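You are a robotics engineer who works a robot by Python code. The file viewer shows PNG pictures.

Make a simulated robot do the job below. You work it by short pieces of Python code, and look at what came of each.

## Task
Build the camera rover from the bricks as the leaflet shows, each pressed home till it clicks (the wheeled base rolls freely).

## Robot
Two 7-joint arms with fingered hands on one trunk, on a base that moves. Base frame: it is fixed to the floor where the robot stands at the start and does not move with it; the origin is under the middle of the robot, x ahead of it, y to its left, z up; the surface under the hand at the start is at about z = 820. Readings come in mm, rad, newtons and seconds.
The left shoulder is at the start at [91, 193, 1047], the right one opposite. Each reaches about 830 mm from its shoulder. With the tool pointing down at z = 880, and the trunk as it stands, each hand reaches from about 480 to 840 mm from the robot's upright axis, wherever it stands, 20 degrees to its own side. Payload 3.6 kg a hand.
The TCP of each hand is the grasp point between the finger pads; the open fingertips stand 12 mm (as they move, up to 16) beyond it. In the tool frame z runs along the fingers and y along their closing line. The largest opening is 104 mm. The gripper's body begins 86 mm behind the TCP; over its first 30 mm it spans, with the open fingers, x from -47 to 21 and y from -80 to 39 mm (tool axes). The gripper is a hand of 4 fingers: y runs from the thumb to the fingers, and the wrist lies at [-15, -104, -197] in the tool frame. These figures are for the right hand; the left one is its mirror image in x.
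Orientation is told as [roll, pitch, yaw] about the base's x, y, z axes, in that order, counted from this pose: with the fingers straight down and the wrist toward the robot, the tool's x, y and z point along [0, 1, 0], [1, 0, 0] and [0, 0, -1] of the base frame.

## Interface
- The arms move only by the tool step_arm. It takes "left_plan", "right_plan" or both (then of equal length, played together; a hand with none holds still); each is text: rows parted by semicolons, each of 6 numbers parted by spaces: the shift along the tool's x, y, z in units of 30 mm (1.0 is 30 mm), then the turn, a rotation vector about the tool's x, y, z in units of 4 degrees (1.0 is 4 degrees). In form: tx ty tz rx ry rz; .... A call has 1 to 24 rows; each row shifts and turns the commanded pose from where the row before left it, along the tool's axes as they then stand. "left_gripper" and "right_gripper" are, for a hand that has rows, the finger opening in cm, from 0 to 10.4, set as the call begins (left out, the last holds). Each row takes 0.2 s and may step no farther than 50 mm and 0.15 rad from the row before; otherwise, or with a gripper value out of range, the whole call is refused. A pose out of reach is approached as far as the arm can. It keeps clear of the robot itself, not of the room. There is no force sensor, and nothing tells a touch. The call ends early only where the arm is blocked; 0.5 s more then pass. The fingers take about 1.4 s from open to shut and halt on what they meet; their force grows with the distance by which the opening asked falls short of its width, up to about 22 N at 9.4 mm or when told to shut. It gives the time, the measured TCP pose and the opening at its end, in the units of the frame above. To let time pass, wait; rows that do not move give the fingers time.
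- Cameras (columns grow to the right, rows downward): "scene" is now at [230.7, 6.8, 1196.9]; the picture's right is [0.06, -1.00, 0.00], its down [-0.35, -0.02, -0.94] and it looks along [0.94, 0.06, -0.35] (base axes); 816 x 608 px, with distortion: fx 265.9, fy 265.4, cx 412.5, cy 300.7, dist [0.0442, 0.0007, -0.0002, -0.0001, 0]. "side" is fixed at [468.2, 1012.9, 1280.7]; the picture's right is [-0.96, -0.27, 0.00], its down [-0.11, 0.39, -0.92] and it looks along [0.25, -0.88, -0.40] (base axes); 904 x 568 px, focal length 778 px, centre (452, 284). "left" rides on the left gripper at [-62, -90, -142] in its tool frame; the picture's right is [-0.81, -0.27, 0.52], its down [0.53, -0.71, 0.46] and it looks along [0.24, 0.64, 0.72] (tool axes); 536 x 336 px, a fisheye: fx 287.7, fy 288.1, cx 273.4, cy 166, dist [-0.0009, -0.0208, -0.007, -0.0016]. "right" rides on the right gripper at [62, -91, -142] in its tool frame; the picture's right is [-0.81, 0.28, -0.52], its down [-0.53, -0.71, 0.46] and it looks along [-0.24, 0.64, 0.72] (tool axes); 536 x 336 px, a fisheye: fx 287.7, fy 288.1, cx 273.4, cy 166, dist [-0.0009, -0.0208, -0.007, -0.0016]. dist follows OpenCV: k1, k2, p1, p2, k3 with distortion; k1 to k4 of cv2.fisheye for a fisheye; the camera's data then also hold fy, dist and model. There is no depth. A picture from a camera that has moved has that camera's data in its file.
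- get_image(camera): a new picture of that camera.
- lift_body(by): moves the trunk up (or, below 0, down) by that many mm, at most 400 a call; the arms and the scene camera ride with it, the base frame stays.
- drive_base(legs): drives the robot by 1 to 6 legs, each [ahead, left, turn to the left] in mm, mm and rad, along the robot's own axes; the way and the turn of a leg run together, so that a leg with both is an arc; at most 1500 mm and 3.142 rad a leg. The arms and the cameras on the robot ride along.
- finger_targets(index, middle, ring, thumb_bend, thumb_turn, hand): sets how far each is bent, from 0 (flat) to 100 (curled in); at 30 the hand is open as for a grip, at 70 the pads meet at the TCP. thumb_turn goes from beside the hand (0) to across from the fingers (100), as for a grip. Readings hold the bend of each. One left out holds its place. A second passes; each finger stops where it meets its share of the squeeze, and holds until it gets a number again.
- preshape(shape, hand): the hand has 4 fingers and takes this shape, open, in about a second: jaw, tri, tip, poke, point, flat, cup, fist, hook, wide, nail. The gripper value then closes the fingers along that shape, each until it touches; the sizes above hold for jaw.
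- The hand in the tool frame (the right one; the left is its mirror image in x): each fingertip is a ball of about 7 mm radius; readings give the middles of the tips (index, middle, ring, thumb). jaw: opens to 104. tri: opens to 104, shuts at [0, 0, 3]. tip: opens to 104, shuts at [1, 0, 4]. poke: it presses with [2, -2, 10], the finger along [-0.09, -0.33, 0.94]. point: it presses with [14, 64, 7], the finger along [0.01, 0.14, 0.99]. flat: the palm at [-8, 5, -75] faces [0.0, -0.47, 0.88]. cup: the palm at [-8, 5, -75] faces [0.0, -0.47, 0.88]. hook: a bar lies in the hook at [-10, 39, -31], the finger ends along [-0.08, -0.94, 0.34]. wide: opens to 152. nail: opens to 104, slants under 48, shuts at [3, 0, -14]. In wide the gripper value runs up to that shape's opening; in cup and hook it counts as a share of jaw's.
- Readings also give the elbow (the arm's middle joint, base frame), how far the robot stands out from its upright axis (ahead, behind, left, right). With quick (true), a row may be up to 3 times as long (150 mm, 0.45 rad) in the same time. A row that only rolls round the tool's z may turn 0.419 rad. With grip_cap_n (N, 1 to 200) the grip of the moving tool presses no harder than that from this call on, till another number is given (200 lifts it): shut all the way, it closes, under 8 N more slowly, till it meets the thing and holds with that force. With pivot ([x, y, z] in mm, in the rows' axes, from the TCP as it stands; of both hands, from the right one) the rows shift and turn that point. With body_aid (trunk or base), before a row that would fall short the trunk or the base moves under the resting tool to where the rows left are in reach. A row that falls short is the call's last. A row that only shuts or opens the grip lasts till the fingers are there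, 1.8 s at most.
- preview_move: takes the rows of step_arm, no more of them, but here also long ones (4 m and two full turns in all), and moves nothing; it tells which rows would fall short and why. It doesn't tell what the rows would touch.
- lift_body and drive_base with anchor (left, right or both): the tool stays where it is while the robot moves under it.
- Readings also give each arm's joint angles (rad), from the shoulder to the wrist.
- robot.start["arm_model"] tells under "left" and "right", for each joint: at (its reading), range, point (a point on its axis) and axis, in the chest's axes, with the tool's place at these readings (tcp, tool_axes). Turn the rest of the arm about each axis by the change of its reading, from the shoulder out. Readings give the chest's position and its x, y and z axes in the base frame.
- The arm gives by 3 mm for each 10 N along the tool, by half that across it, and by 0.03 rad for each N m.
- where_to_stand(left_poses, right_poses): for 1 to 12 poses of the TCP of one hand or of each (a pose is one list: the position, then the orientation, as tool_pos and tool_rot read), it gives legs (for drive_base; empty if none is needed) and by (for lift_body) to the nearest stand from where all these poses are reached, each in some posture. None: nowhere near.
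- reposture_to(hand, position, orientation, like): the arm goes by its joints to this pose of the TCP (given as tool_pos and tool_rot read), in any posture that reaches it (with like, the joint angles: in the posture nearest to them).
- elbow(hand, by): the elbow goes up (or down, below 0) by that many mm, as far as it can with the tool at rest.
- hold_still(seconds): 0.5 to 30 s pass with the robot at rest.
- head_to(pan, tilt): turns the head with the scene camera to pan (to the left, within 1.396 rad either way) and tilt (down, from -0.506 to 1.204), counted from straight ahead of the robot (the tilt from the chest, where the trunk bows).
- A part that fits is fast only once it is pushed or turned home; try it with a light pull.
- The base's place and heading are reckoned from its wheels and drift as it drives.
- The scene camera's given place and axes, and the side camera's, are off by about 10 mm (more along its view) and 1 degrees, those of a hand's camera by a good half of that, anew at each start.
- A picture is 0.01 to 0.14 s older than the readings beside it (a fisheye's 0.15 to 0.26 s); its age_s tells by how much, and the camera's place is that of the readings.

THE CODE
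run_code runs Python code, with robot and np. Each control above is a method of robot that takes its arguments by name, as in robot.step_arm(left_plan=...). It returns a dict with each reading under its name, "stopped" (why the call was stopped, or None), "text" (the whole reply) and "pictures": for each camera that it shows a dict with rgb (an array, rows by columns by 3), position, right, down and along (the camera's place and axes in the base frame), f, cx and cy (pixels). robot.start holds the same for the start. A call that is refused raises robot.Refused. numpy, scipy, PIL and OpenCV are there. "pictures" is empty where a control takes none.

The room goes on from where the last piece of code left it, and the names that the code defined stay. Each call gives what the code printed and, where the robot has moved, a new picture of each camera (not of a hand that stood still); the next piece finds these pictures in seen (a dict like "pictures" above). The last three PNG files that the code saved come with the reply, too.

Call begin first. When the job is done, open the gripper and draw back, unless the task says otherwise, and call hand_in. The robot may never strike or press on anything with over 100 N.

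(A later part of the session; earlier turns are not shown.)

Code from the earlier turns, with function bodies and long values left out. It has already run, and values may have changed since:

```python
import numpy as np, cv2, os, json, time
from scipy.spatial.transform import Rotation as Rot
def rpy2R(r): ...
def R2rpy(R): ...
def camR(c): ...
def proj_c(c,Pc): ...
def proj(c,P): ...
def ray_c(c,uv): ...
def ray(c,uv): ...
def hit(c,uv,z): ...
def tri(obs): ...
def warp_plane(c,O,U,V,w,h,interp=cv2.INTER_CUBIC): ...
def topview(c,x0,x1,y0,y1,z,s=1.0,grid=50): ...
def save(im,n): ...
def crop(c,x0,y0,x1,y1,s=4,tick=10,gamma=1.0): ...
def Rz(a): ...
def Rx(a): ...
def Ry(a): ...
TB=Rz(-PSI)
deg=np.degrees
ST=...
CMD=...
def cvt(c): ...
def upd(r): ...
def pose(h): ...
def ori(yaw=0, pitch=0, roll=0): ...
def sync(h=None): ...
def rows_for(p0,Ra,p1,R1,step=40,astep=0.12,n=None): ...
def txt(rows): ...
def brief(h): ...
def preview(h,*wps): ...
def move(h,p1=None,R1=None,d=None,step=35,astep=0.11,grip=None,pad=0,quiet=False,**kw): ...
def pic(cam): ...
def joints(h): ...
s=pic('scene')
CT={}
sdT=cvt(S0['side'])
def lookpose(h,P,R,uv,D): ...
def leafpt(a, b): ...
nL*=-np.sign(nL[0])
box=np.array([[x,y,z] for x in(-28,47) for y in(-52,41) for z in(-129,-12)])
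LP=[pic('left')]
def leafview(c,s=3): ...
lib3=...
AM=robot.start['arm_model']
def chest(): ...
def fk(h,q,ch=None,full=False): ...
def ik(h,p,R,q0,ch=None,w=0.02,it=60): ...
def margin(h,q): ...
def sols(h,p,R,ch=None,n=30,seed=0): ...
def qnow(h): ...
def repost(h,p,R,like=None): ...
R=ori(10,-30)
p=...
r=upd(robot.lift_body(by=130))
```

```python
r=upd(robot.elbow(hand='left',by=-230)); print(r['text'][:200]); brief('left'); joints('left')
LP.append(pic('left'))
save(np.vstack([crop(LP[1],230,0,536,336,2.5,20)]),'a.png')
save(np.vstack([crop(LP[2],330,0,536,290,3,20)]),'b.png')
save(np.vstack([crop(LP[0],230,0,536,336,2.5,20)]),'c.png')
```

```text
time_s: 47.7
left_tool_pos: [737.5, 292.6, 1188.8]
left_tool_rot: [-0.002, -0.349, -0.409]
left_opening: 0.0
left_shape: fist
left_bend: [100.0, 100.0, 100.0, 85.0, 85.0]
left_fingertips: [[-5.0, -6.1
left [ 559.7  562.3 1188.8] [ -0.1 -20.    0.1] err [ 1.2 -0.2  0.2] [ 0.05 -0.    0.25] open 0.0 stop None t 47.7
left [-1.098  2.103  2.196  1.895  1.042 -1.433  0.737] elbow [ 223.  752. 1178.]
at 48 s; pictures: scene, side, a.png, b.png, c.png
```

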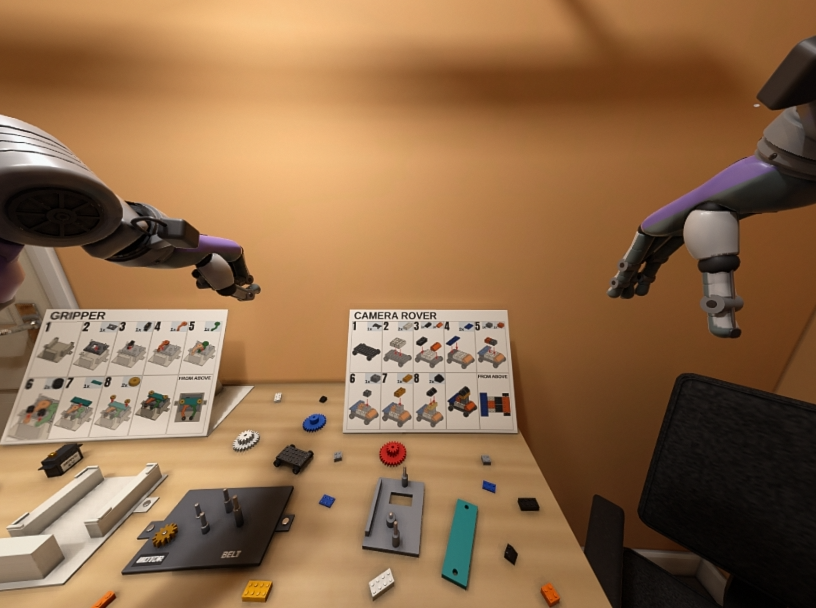

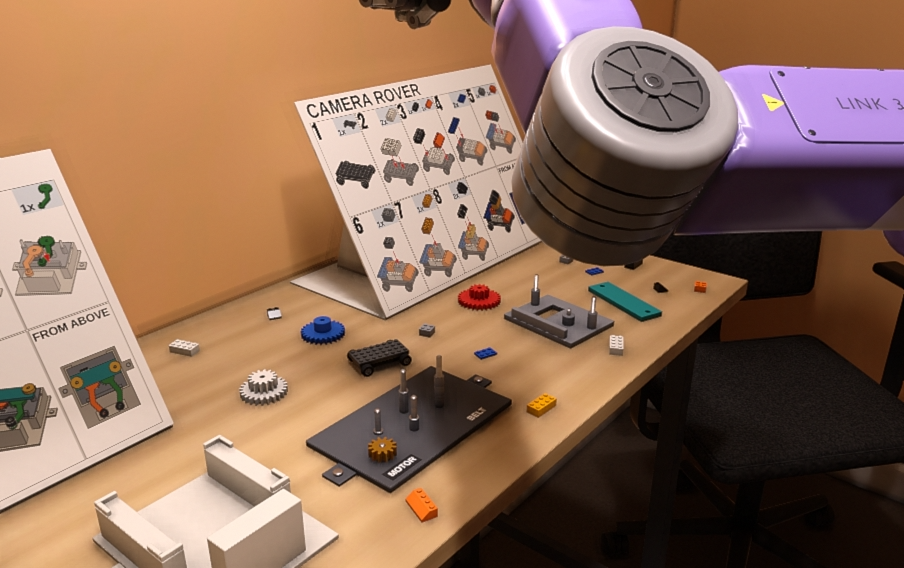

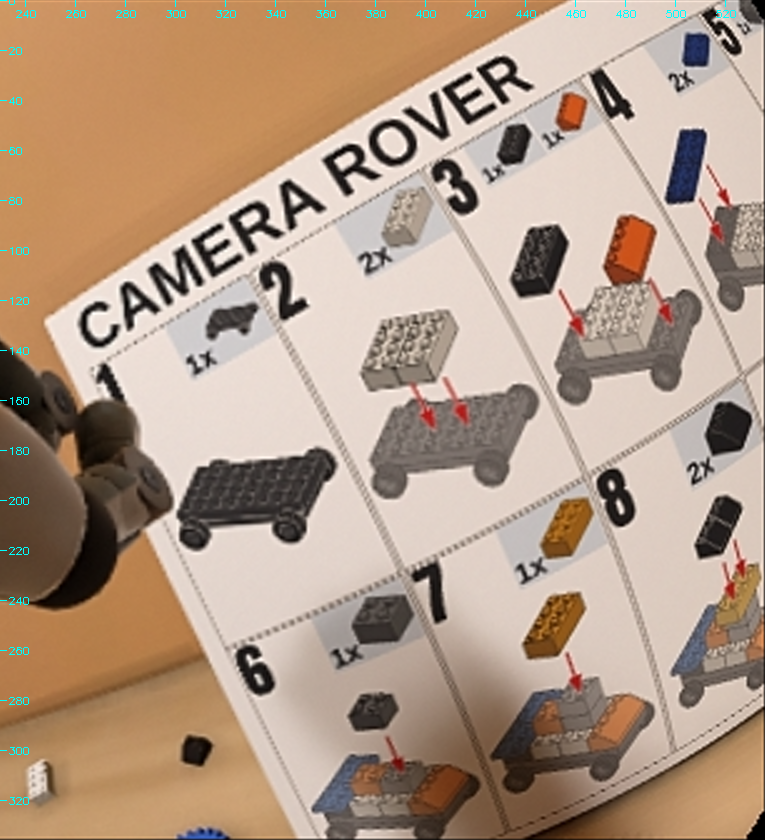

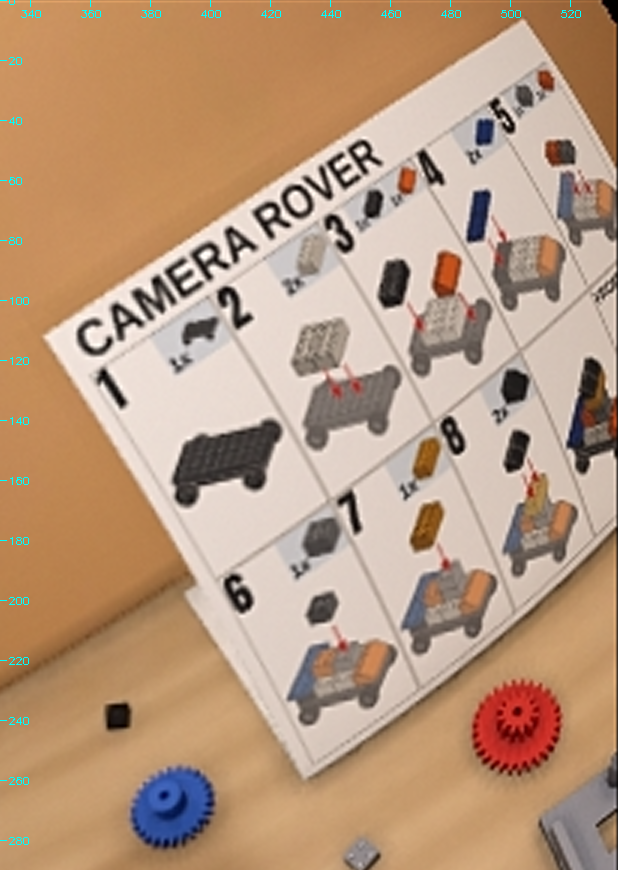

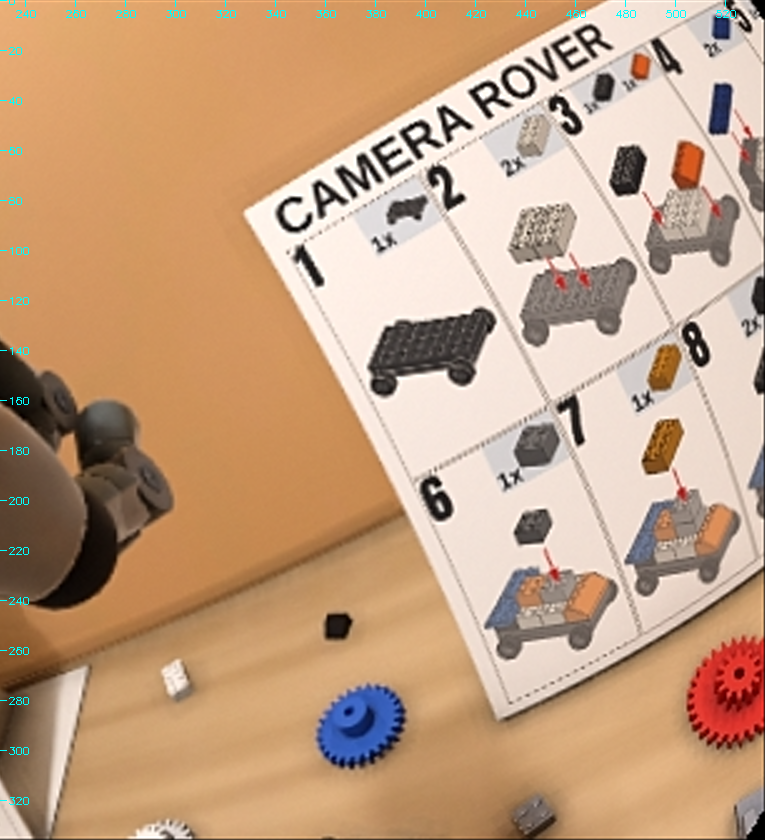

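```python
def cp(x0,y0,s,x,y): return (x0+x/s,y0+y/s)
print(tri([(LP[0],cp(230,0,2.5,243,211)),(LP[1],cp(230,0,2.5,44,320)),(LP[2],cp(330,0,3,44,337))]))
print(tri([(LP[0],cp(230,0,2.5,500,719)),(LP[2],cp(330,0,3,305,779)),(sdT,(386,318))]))
print(tri([(LP[2],cp(330,0,3,523,19)),(s,(517,265.5)),(sdT,(491,64))]))
R=ori(0,-20); p=np.array([540,560,1170.])
so=[x for x in sols('left',p,R,n=40) if x[1][1]<1.2 and x[1][5]<0]
for m,q,e in so[:8]: print('  ',round(m,2),q,np.round(e))
repost('left',p,R,like=so[0][1])
```

```text
(array([ 838.76 ,  469.162, 1082.262]), [array([0.3, 2.2]), array([-0.9, -0.7]), array([ 0.3, -1.3])])
(array([680.888, 463.292, 831.624]), [array([-0.5,  2.6]), array([ 2.6, -0.5]), array([-3.9, -1.7])])
(array([ 817.612,   64.609, 1096.121]), [array([ 4.1, -2.6]), array([-2. ,  0.1]), array([-5.1,  2.2])])
   0.43 [ 1.762  0.971 -0.616  2.001  0.934 -1.578  0.695] [ 233.  742. 1130.]
   0.34 [ 1.672  0.881 -0.468  2.001  0.866 -1.666  0.625] [ 247.  726. 1108.]
   0.31 [ 1.644  0.842 -0.416  2.001  0.837 -1.701  0.595] [ 253.  719. 1100.]
   0.05 [ 1.53   0.48  -0.072  2.001  0.523 -1.955  0.274] [ 298.  636. 1047.]
   0.03 [ 1.743 -0.354  0.586  2.001 -0.473 -1.981 -0.736] [ 335.  400. 1092.]
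   0.01 [ 1.771 -0.392  0.629  2.001 -0.519 -1.957 -0.783] [ 334.  390. 1100.]
   0.01 [ 1.772 -0.393  0.631  2.001 -0.52  -1.957 -0.785] [ 333.  390. 1101.]
   0.01 [ 1.718 -0.318  0.547  2.001 -0.428 -2.001 -0.691] [ 336.  410. 1085.]
left [ 540.1  561.6 1170.7] [ -0.  -20.1  -0.3] err [0.1 1.6 0.7] [-0.   -0.11 -0.29] open 0.0 stop None t 53.2
left [ 1.824  1.016 -0.702  2.     0.972 -1.531  0.724] elbow [ 226.  750. 1140.]
at 53 s; pictures: scene, left, side
```

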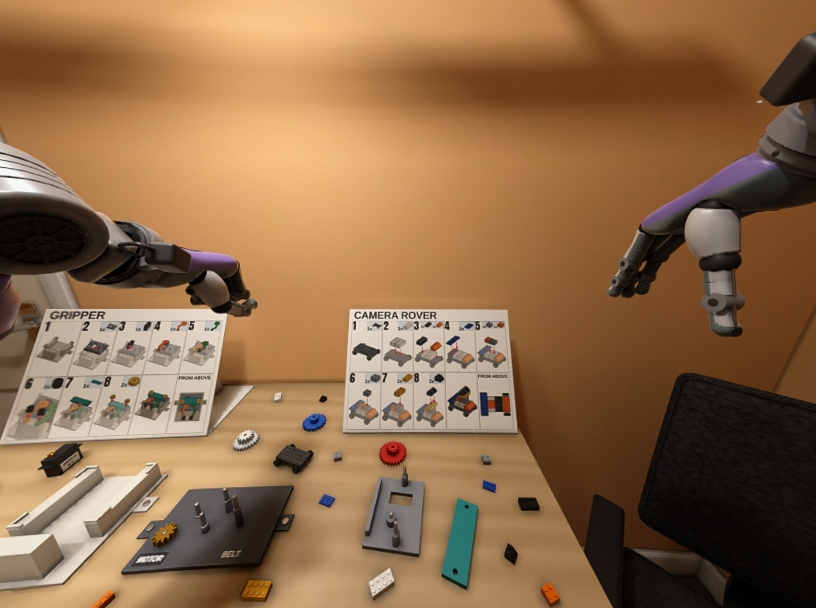

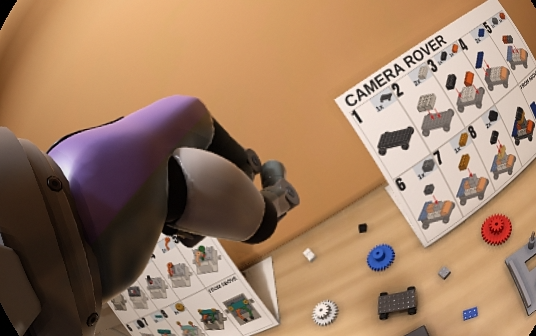

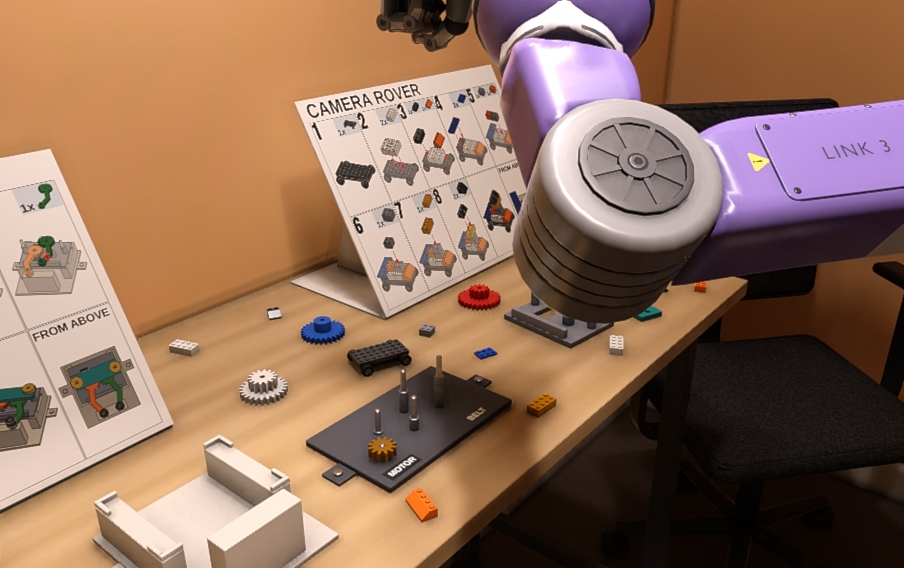

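```python
CT={'TL':np.array([838,469,1083.]),'BL':np.array([681,465,829.]),'TR':np.array([820,62,1088.]),'BR':np.array([666,60,833.])}
nL=np.cross(CT['TR']-CT['TL'],CT['BL']-CT['TL']); nL/=np.linalg.norm(nL); nL*=-np.sign(nL[0]); print(nL)
def guarded(h,p,R,**kw):
    t=preview(h,(p,R))
    if not t.startswith('every row'): print(t.split('\n')[0]); return False
    move(h,p,R,**kw); return True
R=ori(5,-30); LV=[]
move('left',[640,440,1080],R)
for a,b in[(0.4,0.35),(0.78,0.33),(0.78,0.76),(0.4,0.76)]:
    p=lookpose('left',leafpt(a,b),R,(390,170),205); B=p+box@R.T
    print(np.round(p),'clear',round(((B-CT['TL'])@nL).min()),'zmin',round(B[:,2].min()))
    if guarded('left',p,R): joints('left'); LV.append(pic('left'))
for i,c in enumerate(LV): save(leafview(c,4),'lv%d.png'%i)
```

```text
[-0.85   0.044  0.525]
left [ 638.2  436.8 1078.8] [ -0.1 -29.9   5. ] err [-1.8 -3.2 -1.2] [-0.11  0.08 -0.02] open 0.0 stop None t 54.9
[ 744.  383. 1024.] clear 33 zmin 1009
left [ 740.7  383.3 1023.2] [ -0.1 -29.8   5. ] err [-3.4  0.7 -1.2] [-0.12  0.2  -0.02] open 0.0 stop None t 56.3
left [ 1.716  0.309 -1.059  1.244  0.188 -1.082  1.007] elbow [ 335.  564. 1081.]
[ 741.  228. 1031.] clear 33 zmin 1016
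left [ 739.8  229.5 1032.2] [ -0.1 -29.9   5.2] err [-0.9  1.2  0.9] [-0.11  0.08  0.1 ] open 0.0 stop None t 57.9
left [ 1.864 -0.112 -1.216  0.836  0.148 -1.094  1.171] elbow [ 346.  430. 1120.]
[674. 227. 922.] clear 32 zmin 906
left [672.1 229.1 920.9] [ -0.2 -30.    5.2] err [-2.1  1.8 -0.8] [-0.15  0.02  0.13] open 0.0 stop None t 59.2
left [ 1.71   0.044 -1.477  1.199  0.054 -1.241  1.491] elbow [ 339.  479. 1069.]
[680. 381. 920.] clear 33 zmin 905
left [677.5 379.5 919.5] [ -0.1 -30.    5. ] err [-2.7 -1.8 -0.6] [-0.1   0.03 -0.02] open 0.0 stop None t 60.6
left [ 1.677  0.475 -1.44   1.511  0.082 -1.124  1.449] elbow [ 314.  609. 1067.]
at 61 s; pictures: scene, left, side, lv1.png, lv2.png, lv3.png
```

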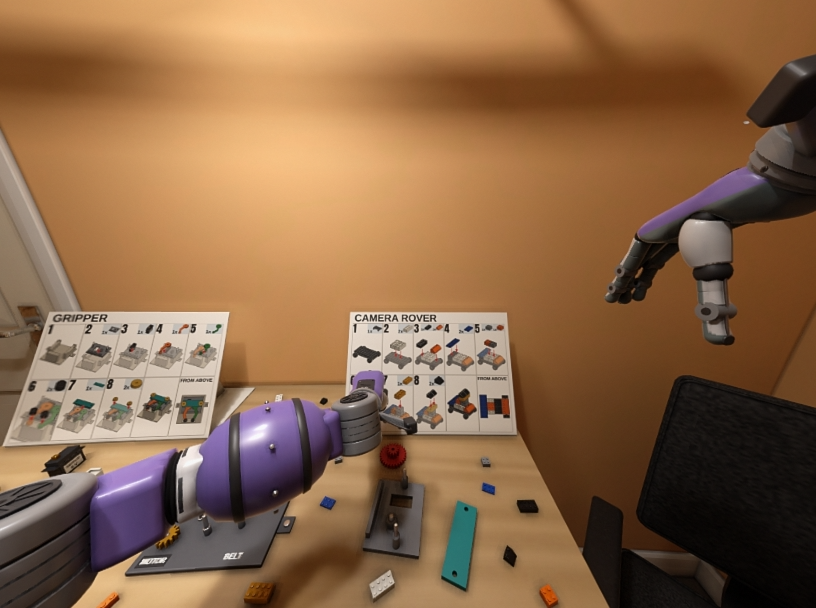

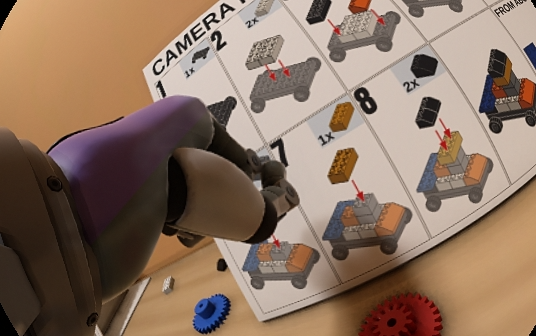

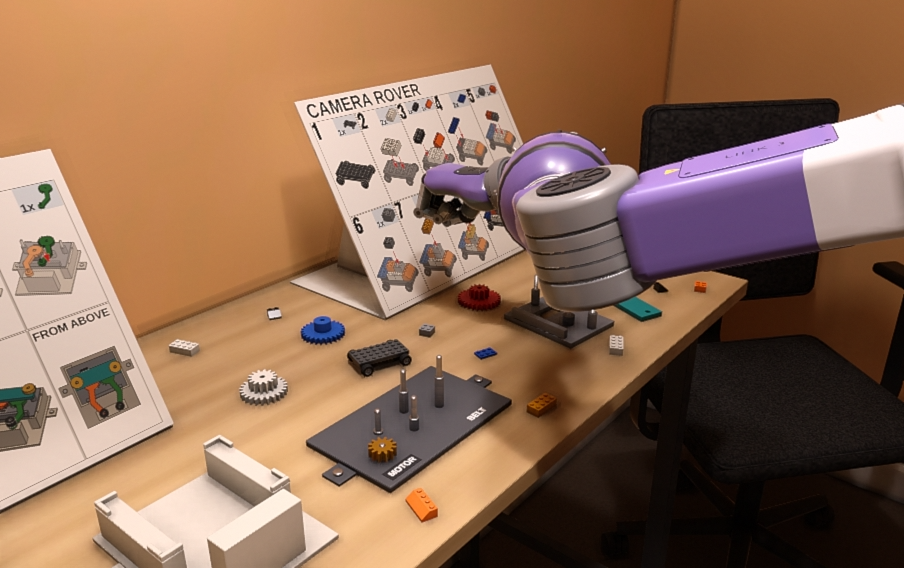

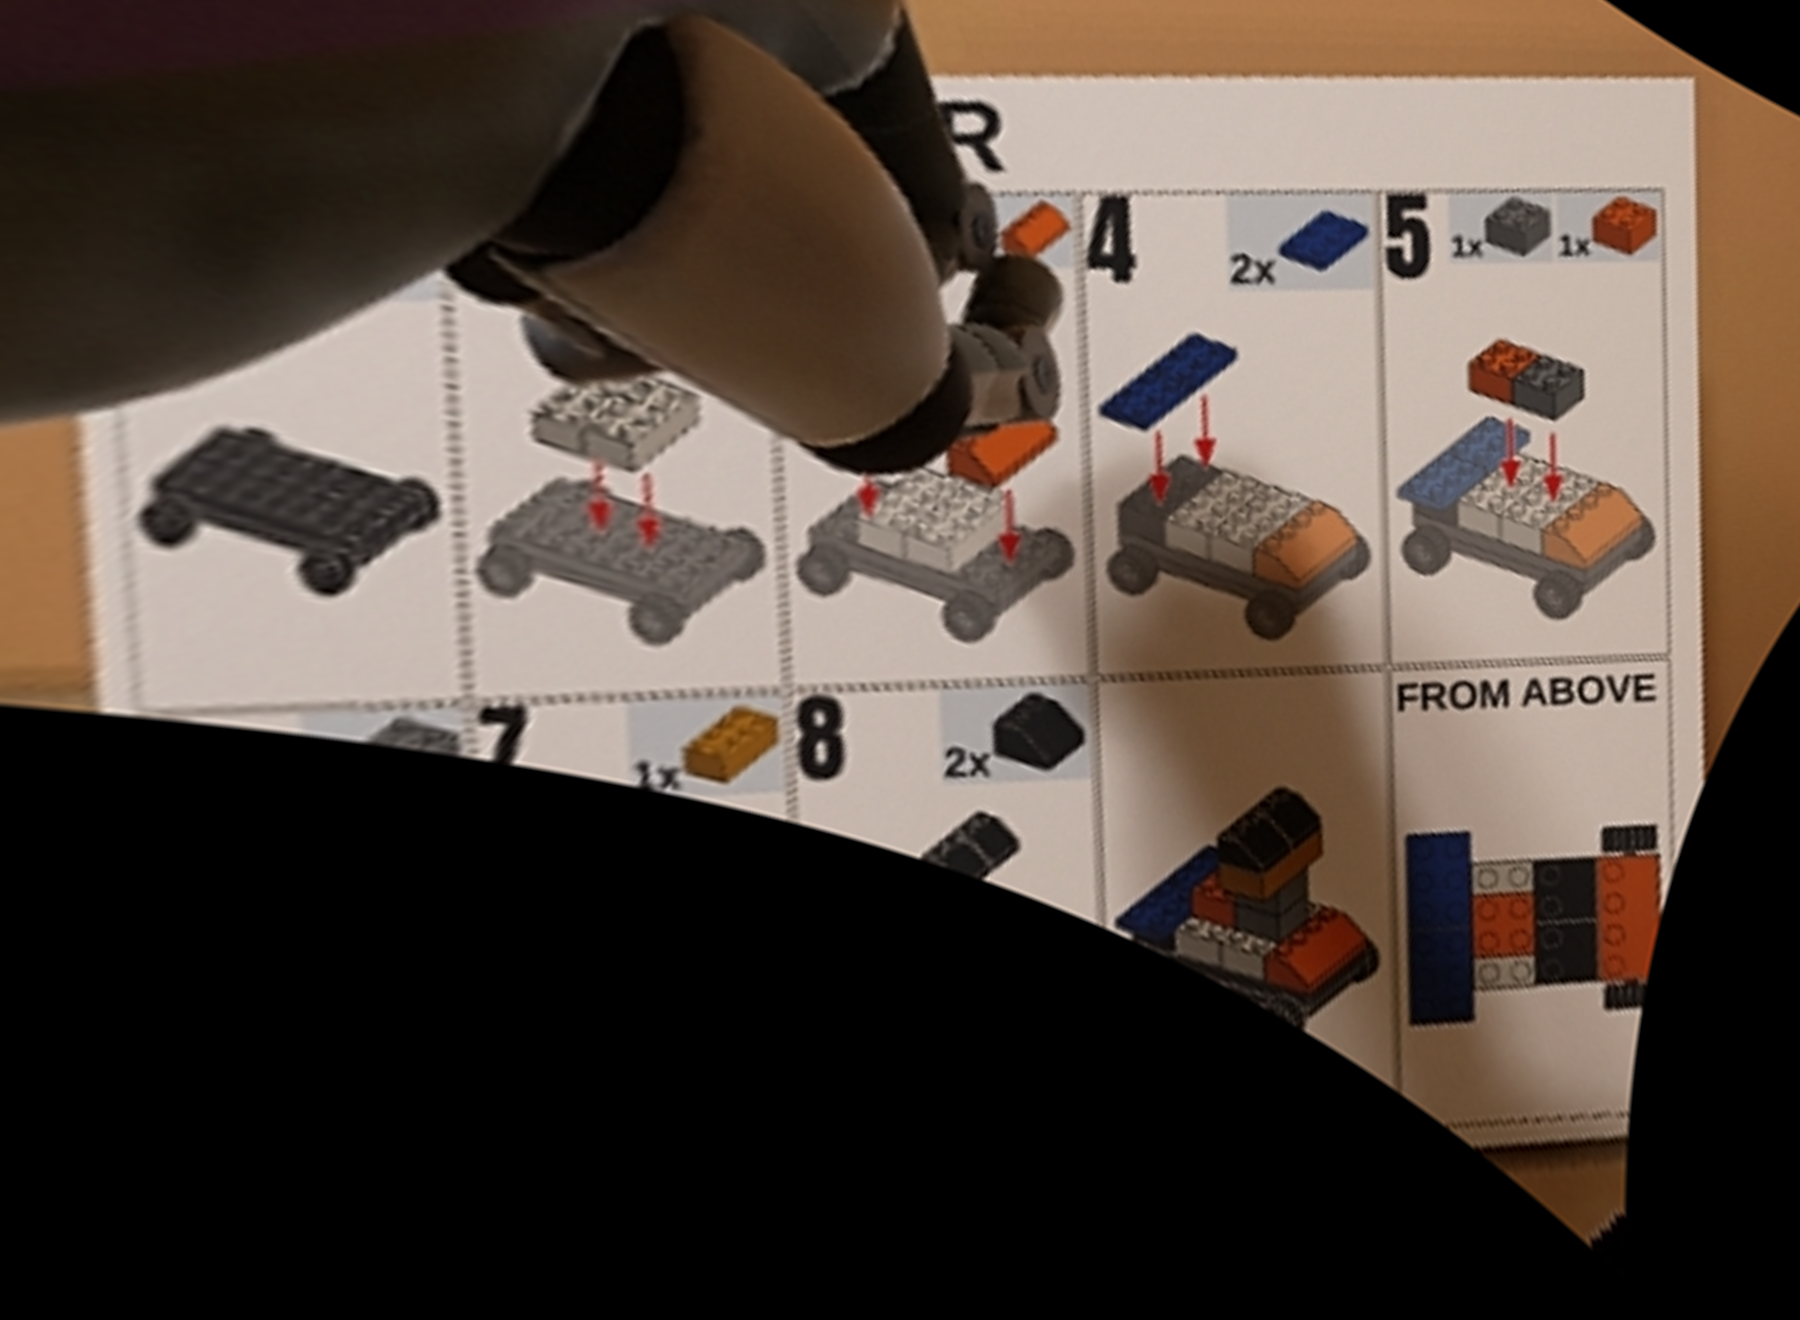

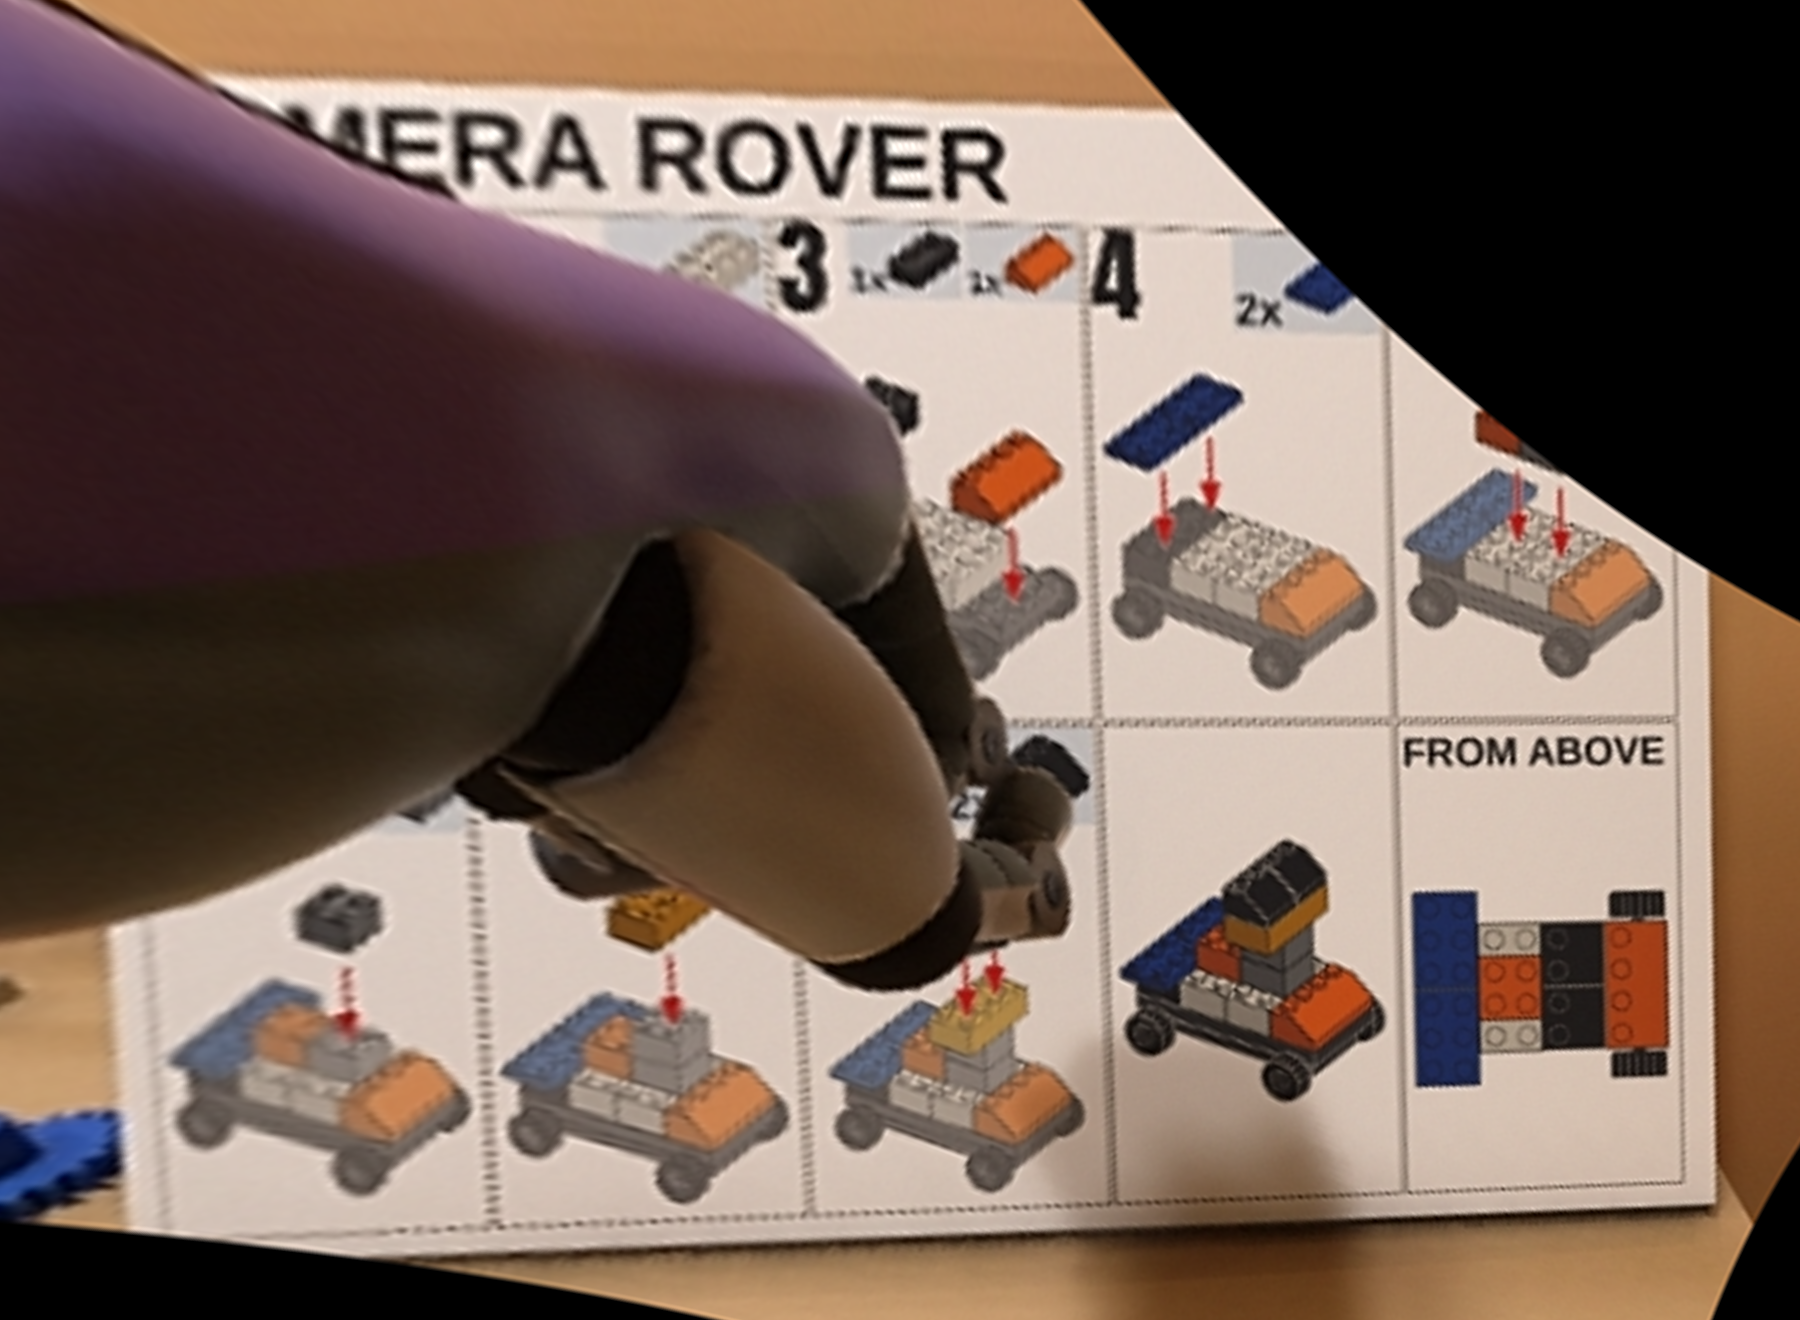

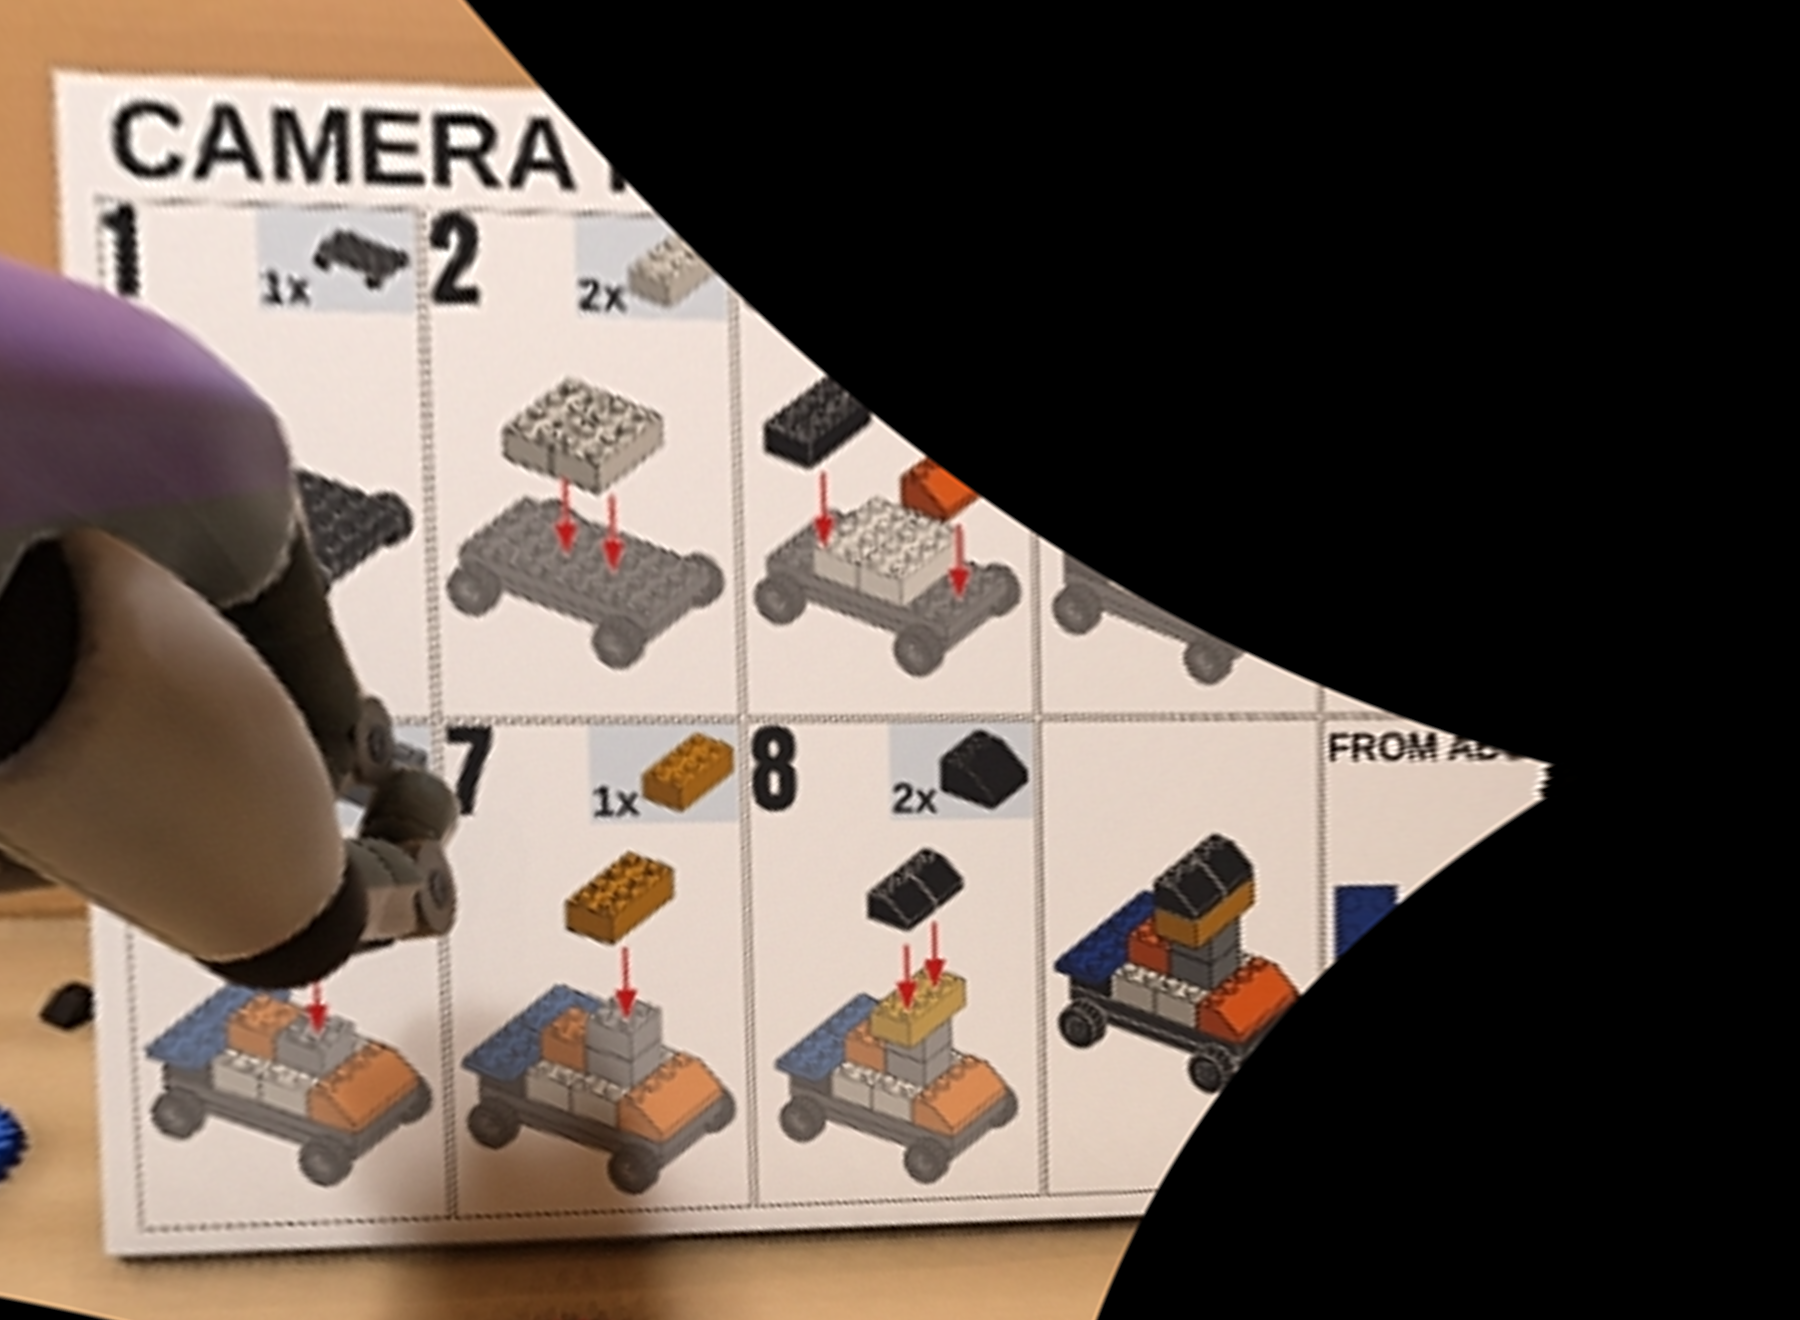

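```python
import shutil; print(shutil.which('gcc'),shutil.which('cc'),os.cpu_count(),cv2.__version__)
try:
    import numba; print('numba')
except Exception as e: print(e)
move('left',[620,420,960],ori(0,-15))
CV=[]
Pb=np.array([620,555,838.])
R=ori(0,0); p=lookpose('left',Pb,R,(330,190),240); print(p)
guarded('left',p+[0,0,30],R); guarded('left',p,R); CV.append(pic('left'))
save(crop(CV[-1],260,100,460,280,6,20),'a.png')
```

```text
None None 2 4.12.0
No module named 'numba'
left [618.2 419.9 959.8] [  0.1 -15.    0.2] err [-1.8 -0.1 -0.2] [0.06 0.05 0.24] open 0.0 stop None t 62.2
[585.218 587.169 898.829]
left [586.8 586.8 931.3] [ 0.1 -0.2  0. ] err [ 1.6 -0.3  2.5] [ 0.11 -0.23  0.  ] open 0.0 stop None t 63.7
left [587.8 586.5 899.1] [ 0.1 -0.3  0. ] err [ 2.6 -0.6  0.3] [ 0.11 -0.34  0.  ] open 0.0 stop None t 64.5
at 64 s; pictures: scene, left, side, a.png
```

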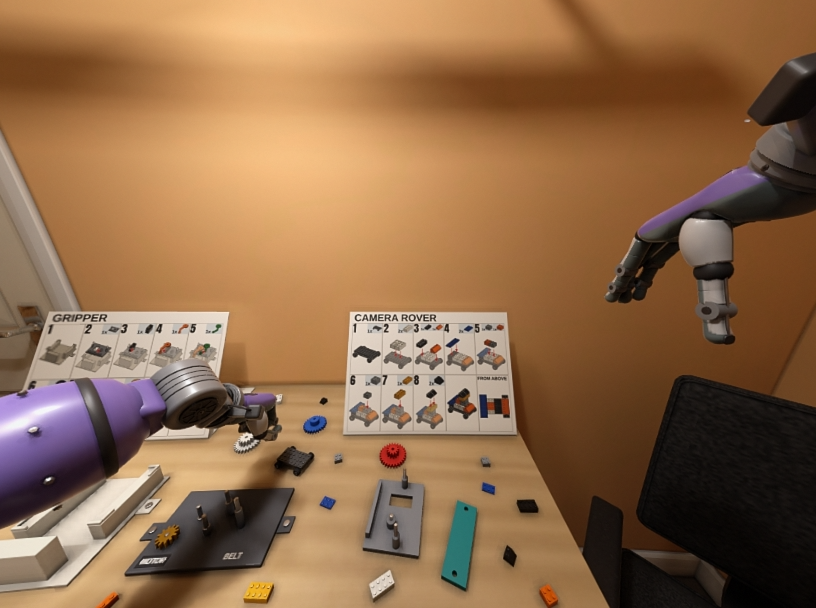

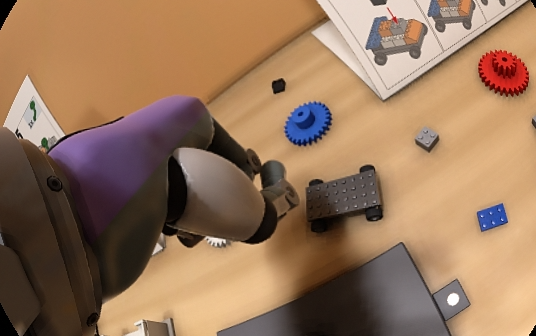

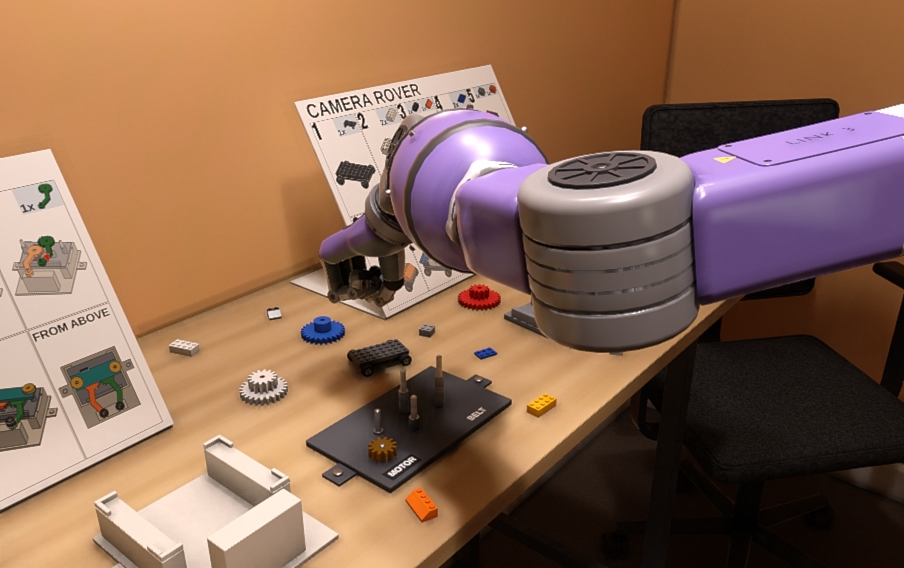

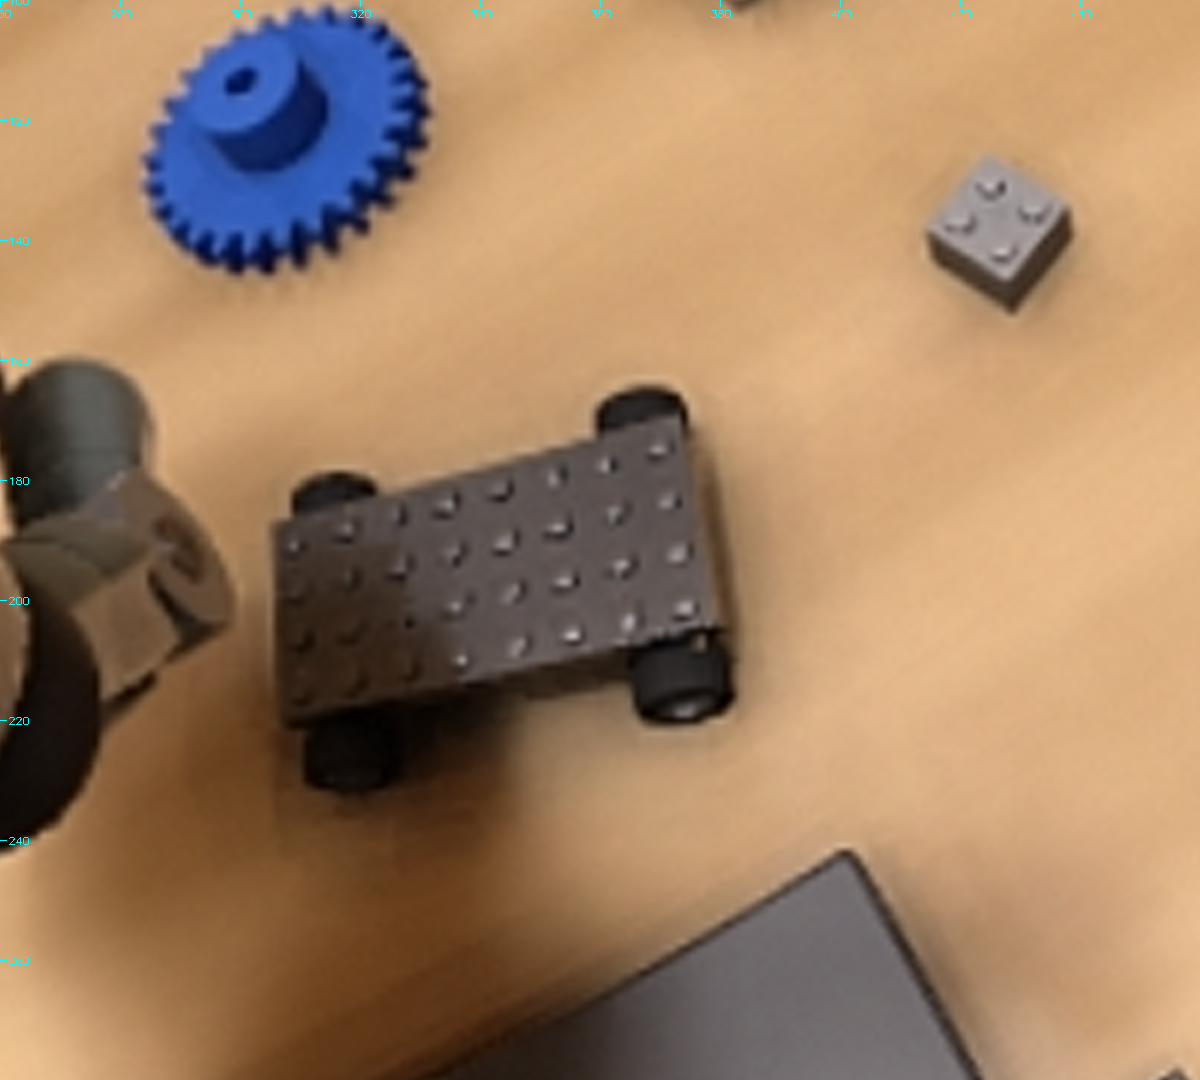

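```python
move('left',d=[0,0,60])
CV=[]
T0=np.array([540,470,825.])
plan=[(0,0,0,300),(30,0,0,290),(55,-10,0,300),(20,-30,0,330),(-20,-30,0,330),(-20,0,20,300),(-50,0,0,290),(-80,0,0,290),(-60,15,-15,320),(-30,20,0,300),(-10,0,-25,340),(0,0,0,400)]
for yaw,pitch,roll,D in plan:
    R=ori(yaw,pitch,roll); p=lookpose('left',T0,R,(385,175),D)
    zmin=(p+box@R.T)[:,2].min()
    if zmin<935: p[2]+=935-zmin
    print(yaw,pitch,roll,np.round(p))
    if guarded('left',p,R,pad=2): CV.append(pic('left'))
joints('left')
save(np.vstack([np.hstack([c['rgb'] for c in CV[i:i+3]]) for i in range(0,len(CV)-2,3)]),'a.png')
```

```text
left [586.6 586.3 960.6] [0.1 0.  0.1] err [ 1.4 -0.8  1.8] [0.06 0.   0.06] open 0.0 stop None t 65.2
0 0 0 [488. 551. 947.]
left [487.9 551.4 947.9] [0.2 0.  0.1] err [-0.2 -0.   1.3] [0.17 0.   0.06] open 0.0 stop None t 66.4
30 0 0 [459. 516. 938.]
left [458.5 516.1 937.1] [-0.2 -0.2 30.1] err [-0.3 -0.2 -0.7] [-0.03 -0.28  0.14] open 0.0 stop None t 68.1
55 -10 0 [432. 457. 936.]
left [433.1 456.8 935.1] [  0.1 -10.   55. ] err [ 1.2 -0.7 -0.6] [0.09 0.08 0.02] open 0.0 stop None t 69.8
20 -30 0 [388. 503. 951.]
left hand would fall short: row 2, 3 (row 2: joint 4 at its end (1 is at the shoulder); short by 5.0 mm and 0.052 rad; the last pose is in reach with the trunk moved by 100.0 mm; with body_aid the robot looks for a place from which the rows are in reach)
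-20 -30 0 [445. 593. 951.]
left [442.5 592.8 949.1] [  0.1 -30.1 -20.1] err [-2.7 -0.4 -1.5] [ 0.02 -0.09 -0.08] open 0.0 stop None t 73.5
-20 0 20 [503. 521. 967.]
left [503.9 518.7 965.9] [ 19.8   0.2 -19.9] err [ 0.8 -1.9 -1.2] [-0.09  0.28  0.12] open 0.0 stop None t 75.5
-50 0 0 [572. 558. 938.]
left [571.4 557.3 936.3] [  0.2   0.1 -50.1] err [-0.1 -0.8 -1.5] [ 0.15 -0.09 -0.08] open 0.0 stop None t 77.5
-80 0 0 [611. 530. 938.]
left [609.1 529.7 936.5] [  0.1   0.  -79.9] err [-2.2 -0.8 -1.3] [ 0.01 -0.06  0.07] open 0.0 stop None t 79.0
-60 15 -15 [625. 554. 950.]
left hand would fall short: row 2, 3 (row 2: the arm is stretched; short by 5.0 mm and 0.07 rad; no clear posture reaches the last pose from here; it does with the base 100.0 mm ahead and 0.0 to the left; it does with the tool turned by [0.052, -0.506, -0.14] rad about the base axes; with body_aid the robot looks for a place from which the rows are in reach)
-30 20 0 [574. 544. 957.]
left [573.9 543.8 955.1] [ -0.2  20.1 -30.1] err [-0.6 -0.2 -1.9] [-0.16  0.15 -0.  ] open 0.0 stop None t 81.4
-10 0 -25 [495. 622. 944.]
left [495.7 622.1 943.1] [-24.8  -0.1 -10.1] err [ 0.7 -0.3 -0.9] [ 0.23 -0.1  -0.14] open 0.0 stop None t 83.4
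0 0 0 [ 441.  558. 1034.]
left [ 440.3  557.9 1033.5] [-0.1  0.1  0.2] err [-0.5  0.1 -1. ] [-0.11  0.06  0.17] open 0.0 stop None t 85.1
left [ 2.426  1.314 -1.763  2.262  1.213 -1.271  1.012] elbow [ 144.  788. 1209.]
at 85 s; pictures: scene, left, side, a.png
```

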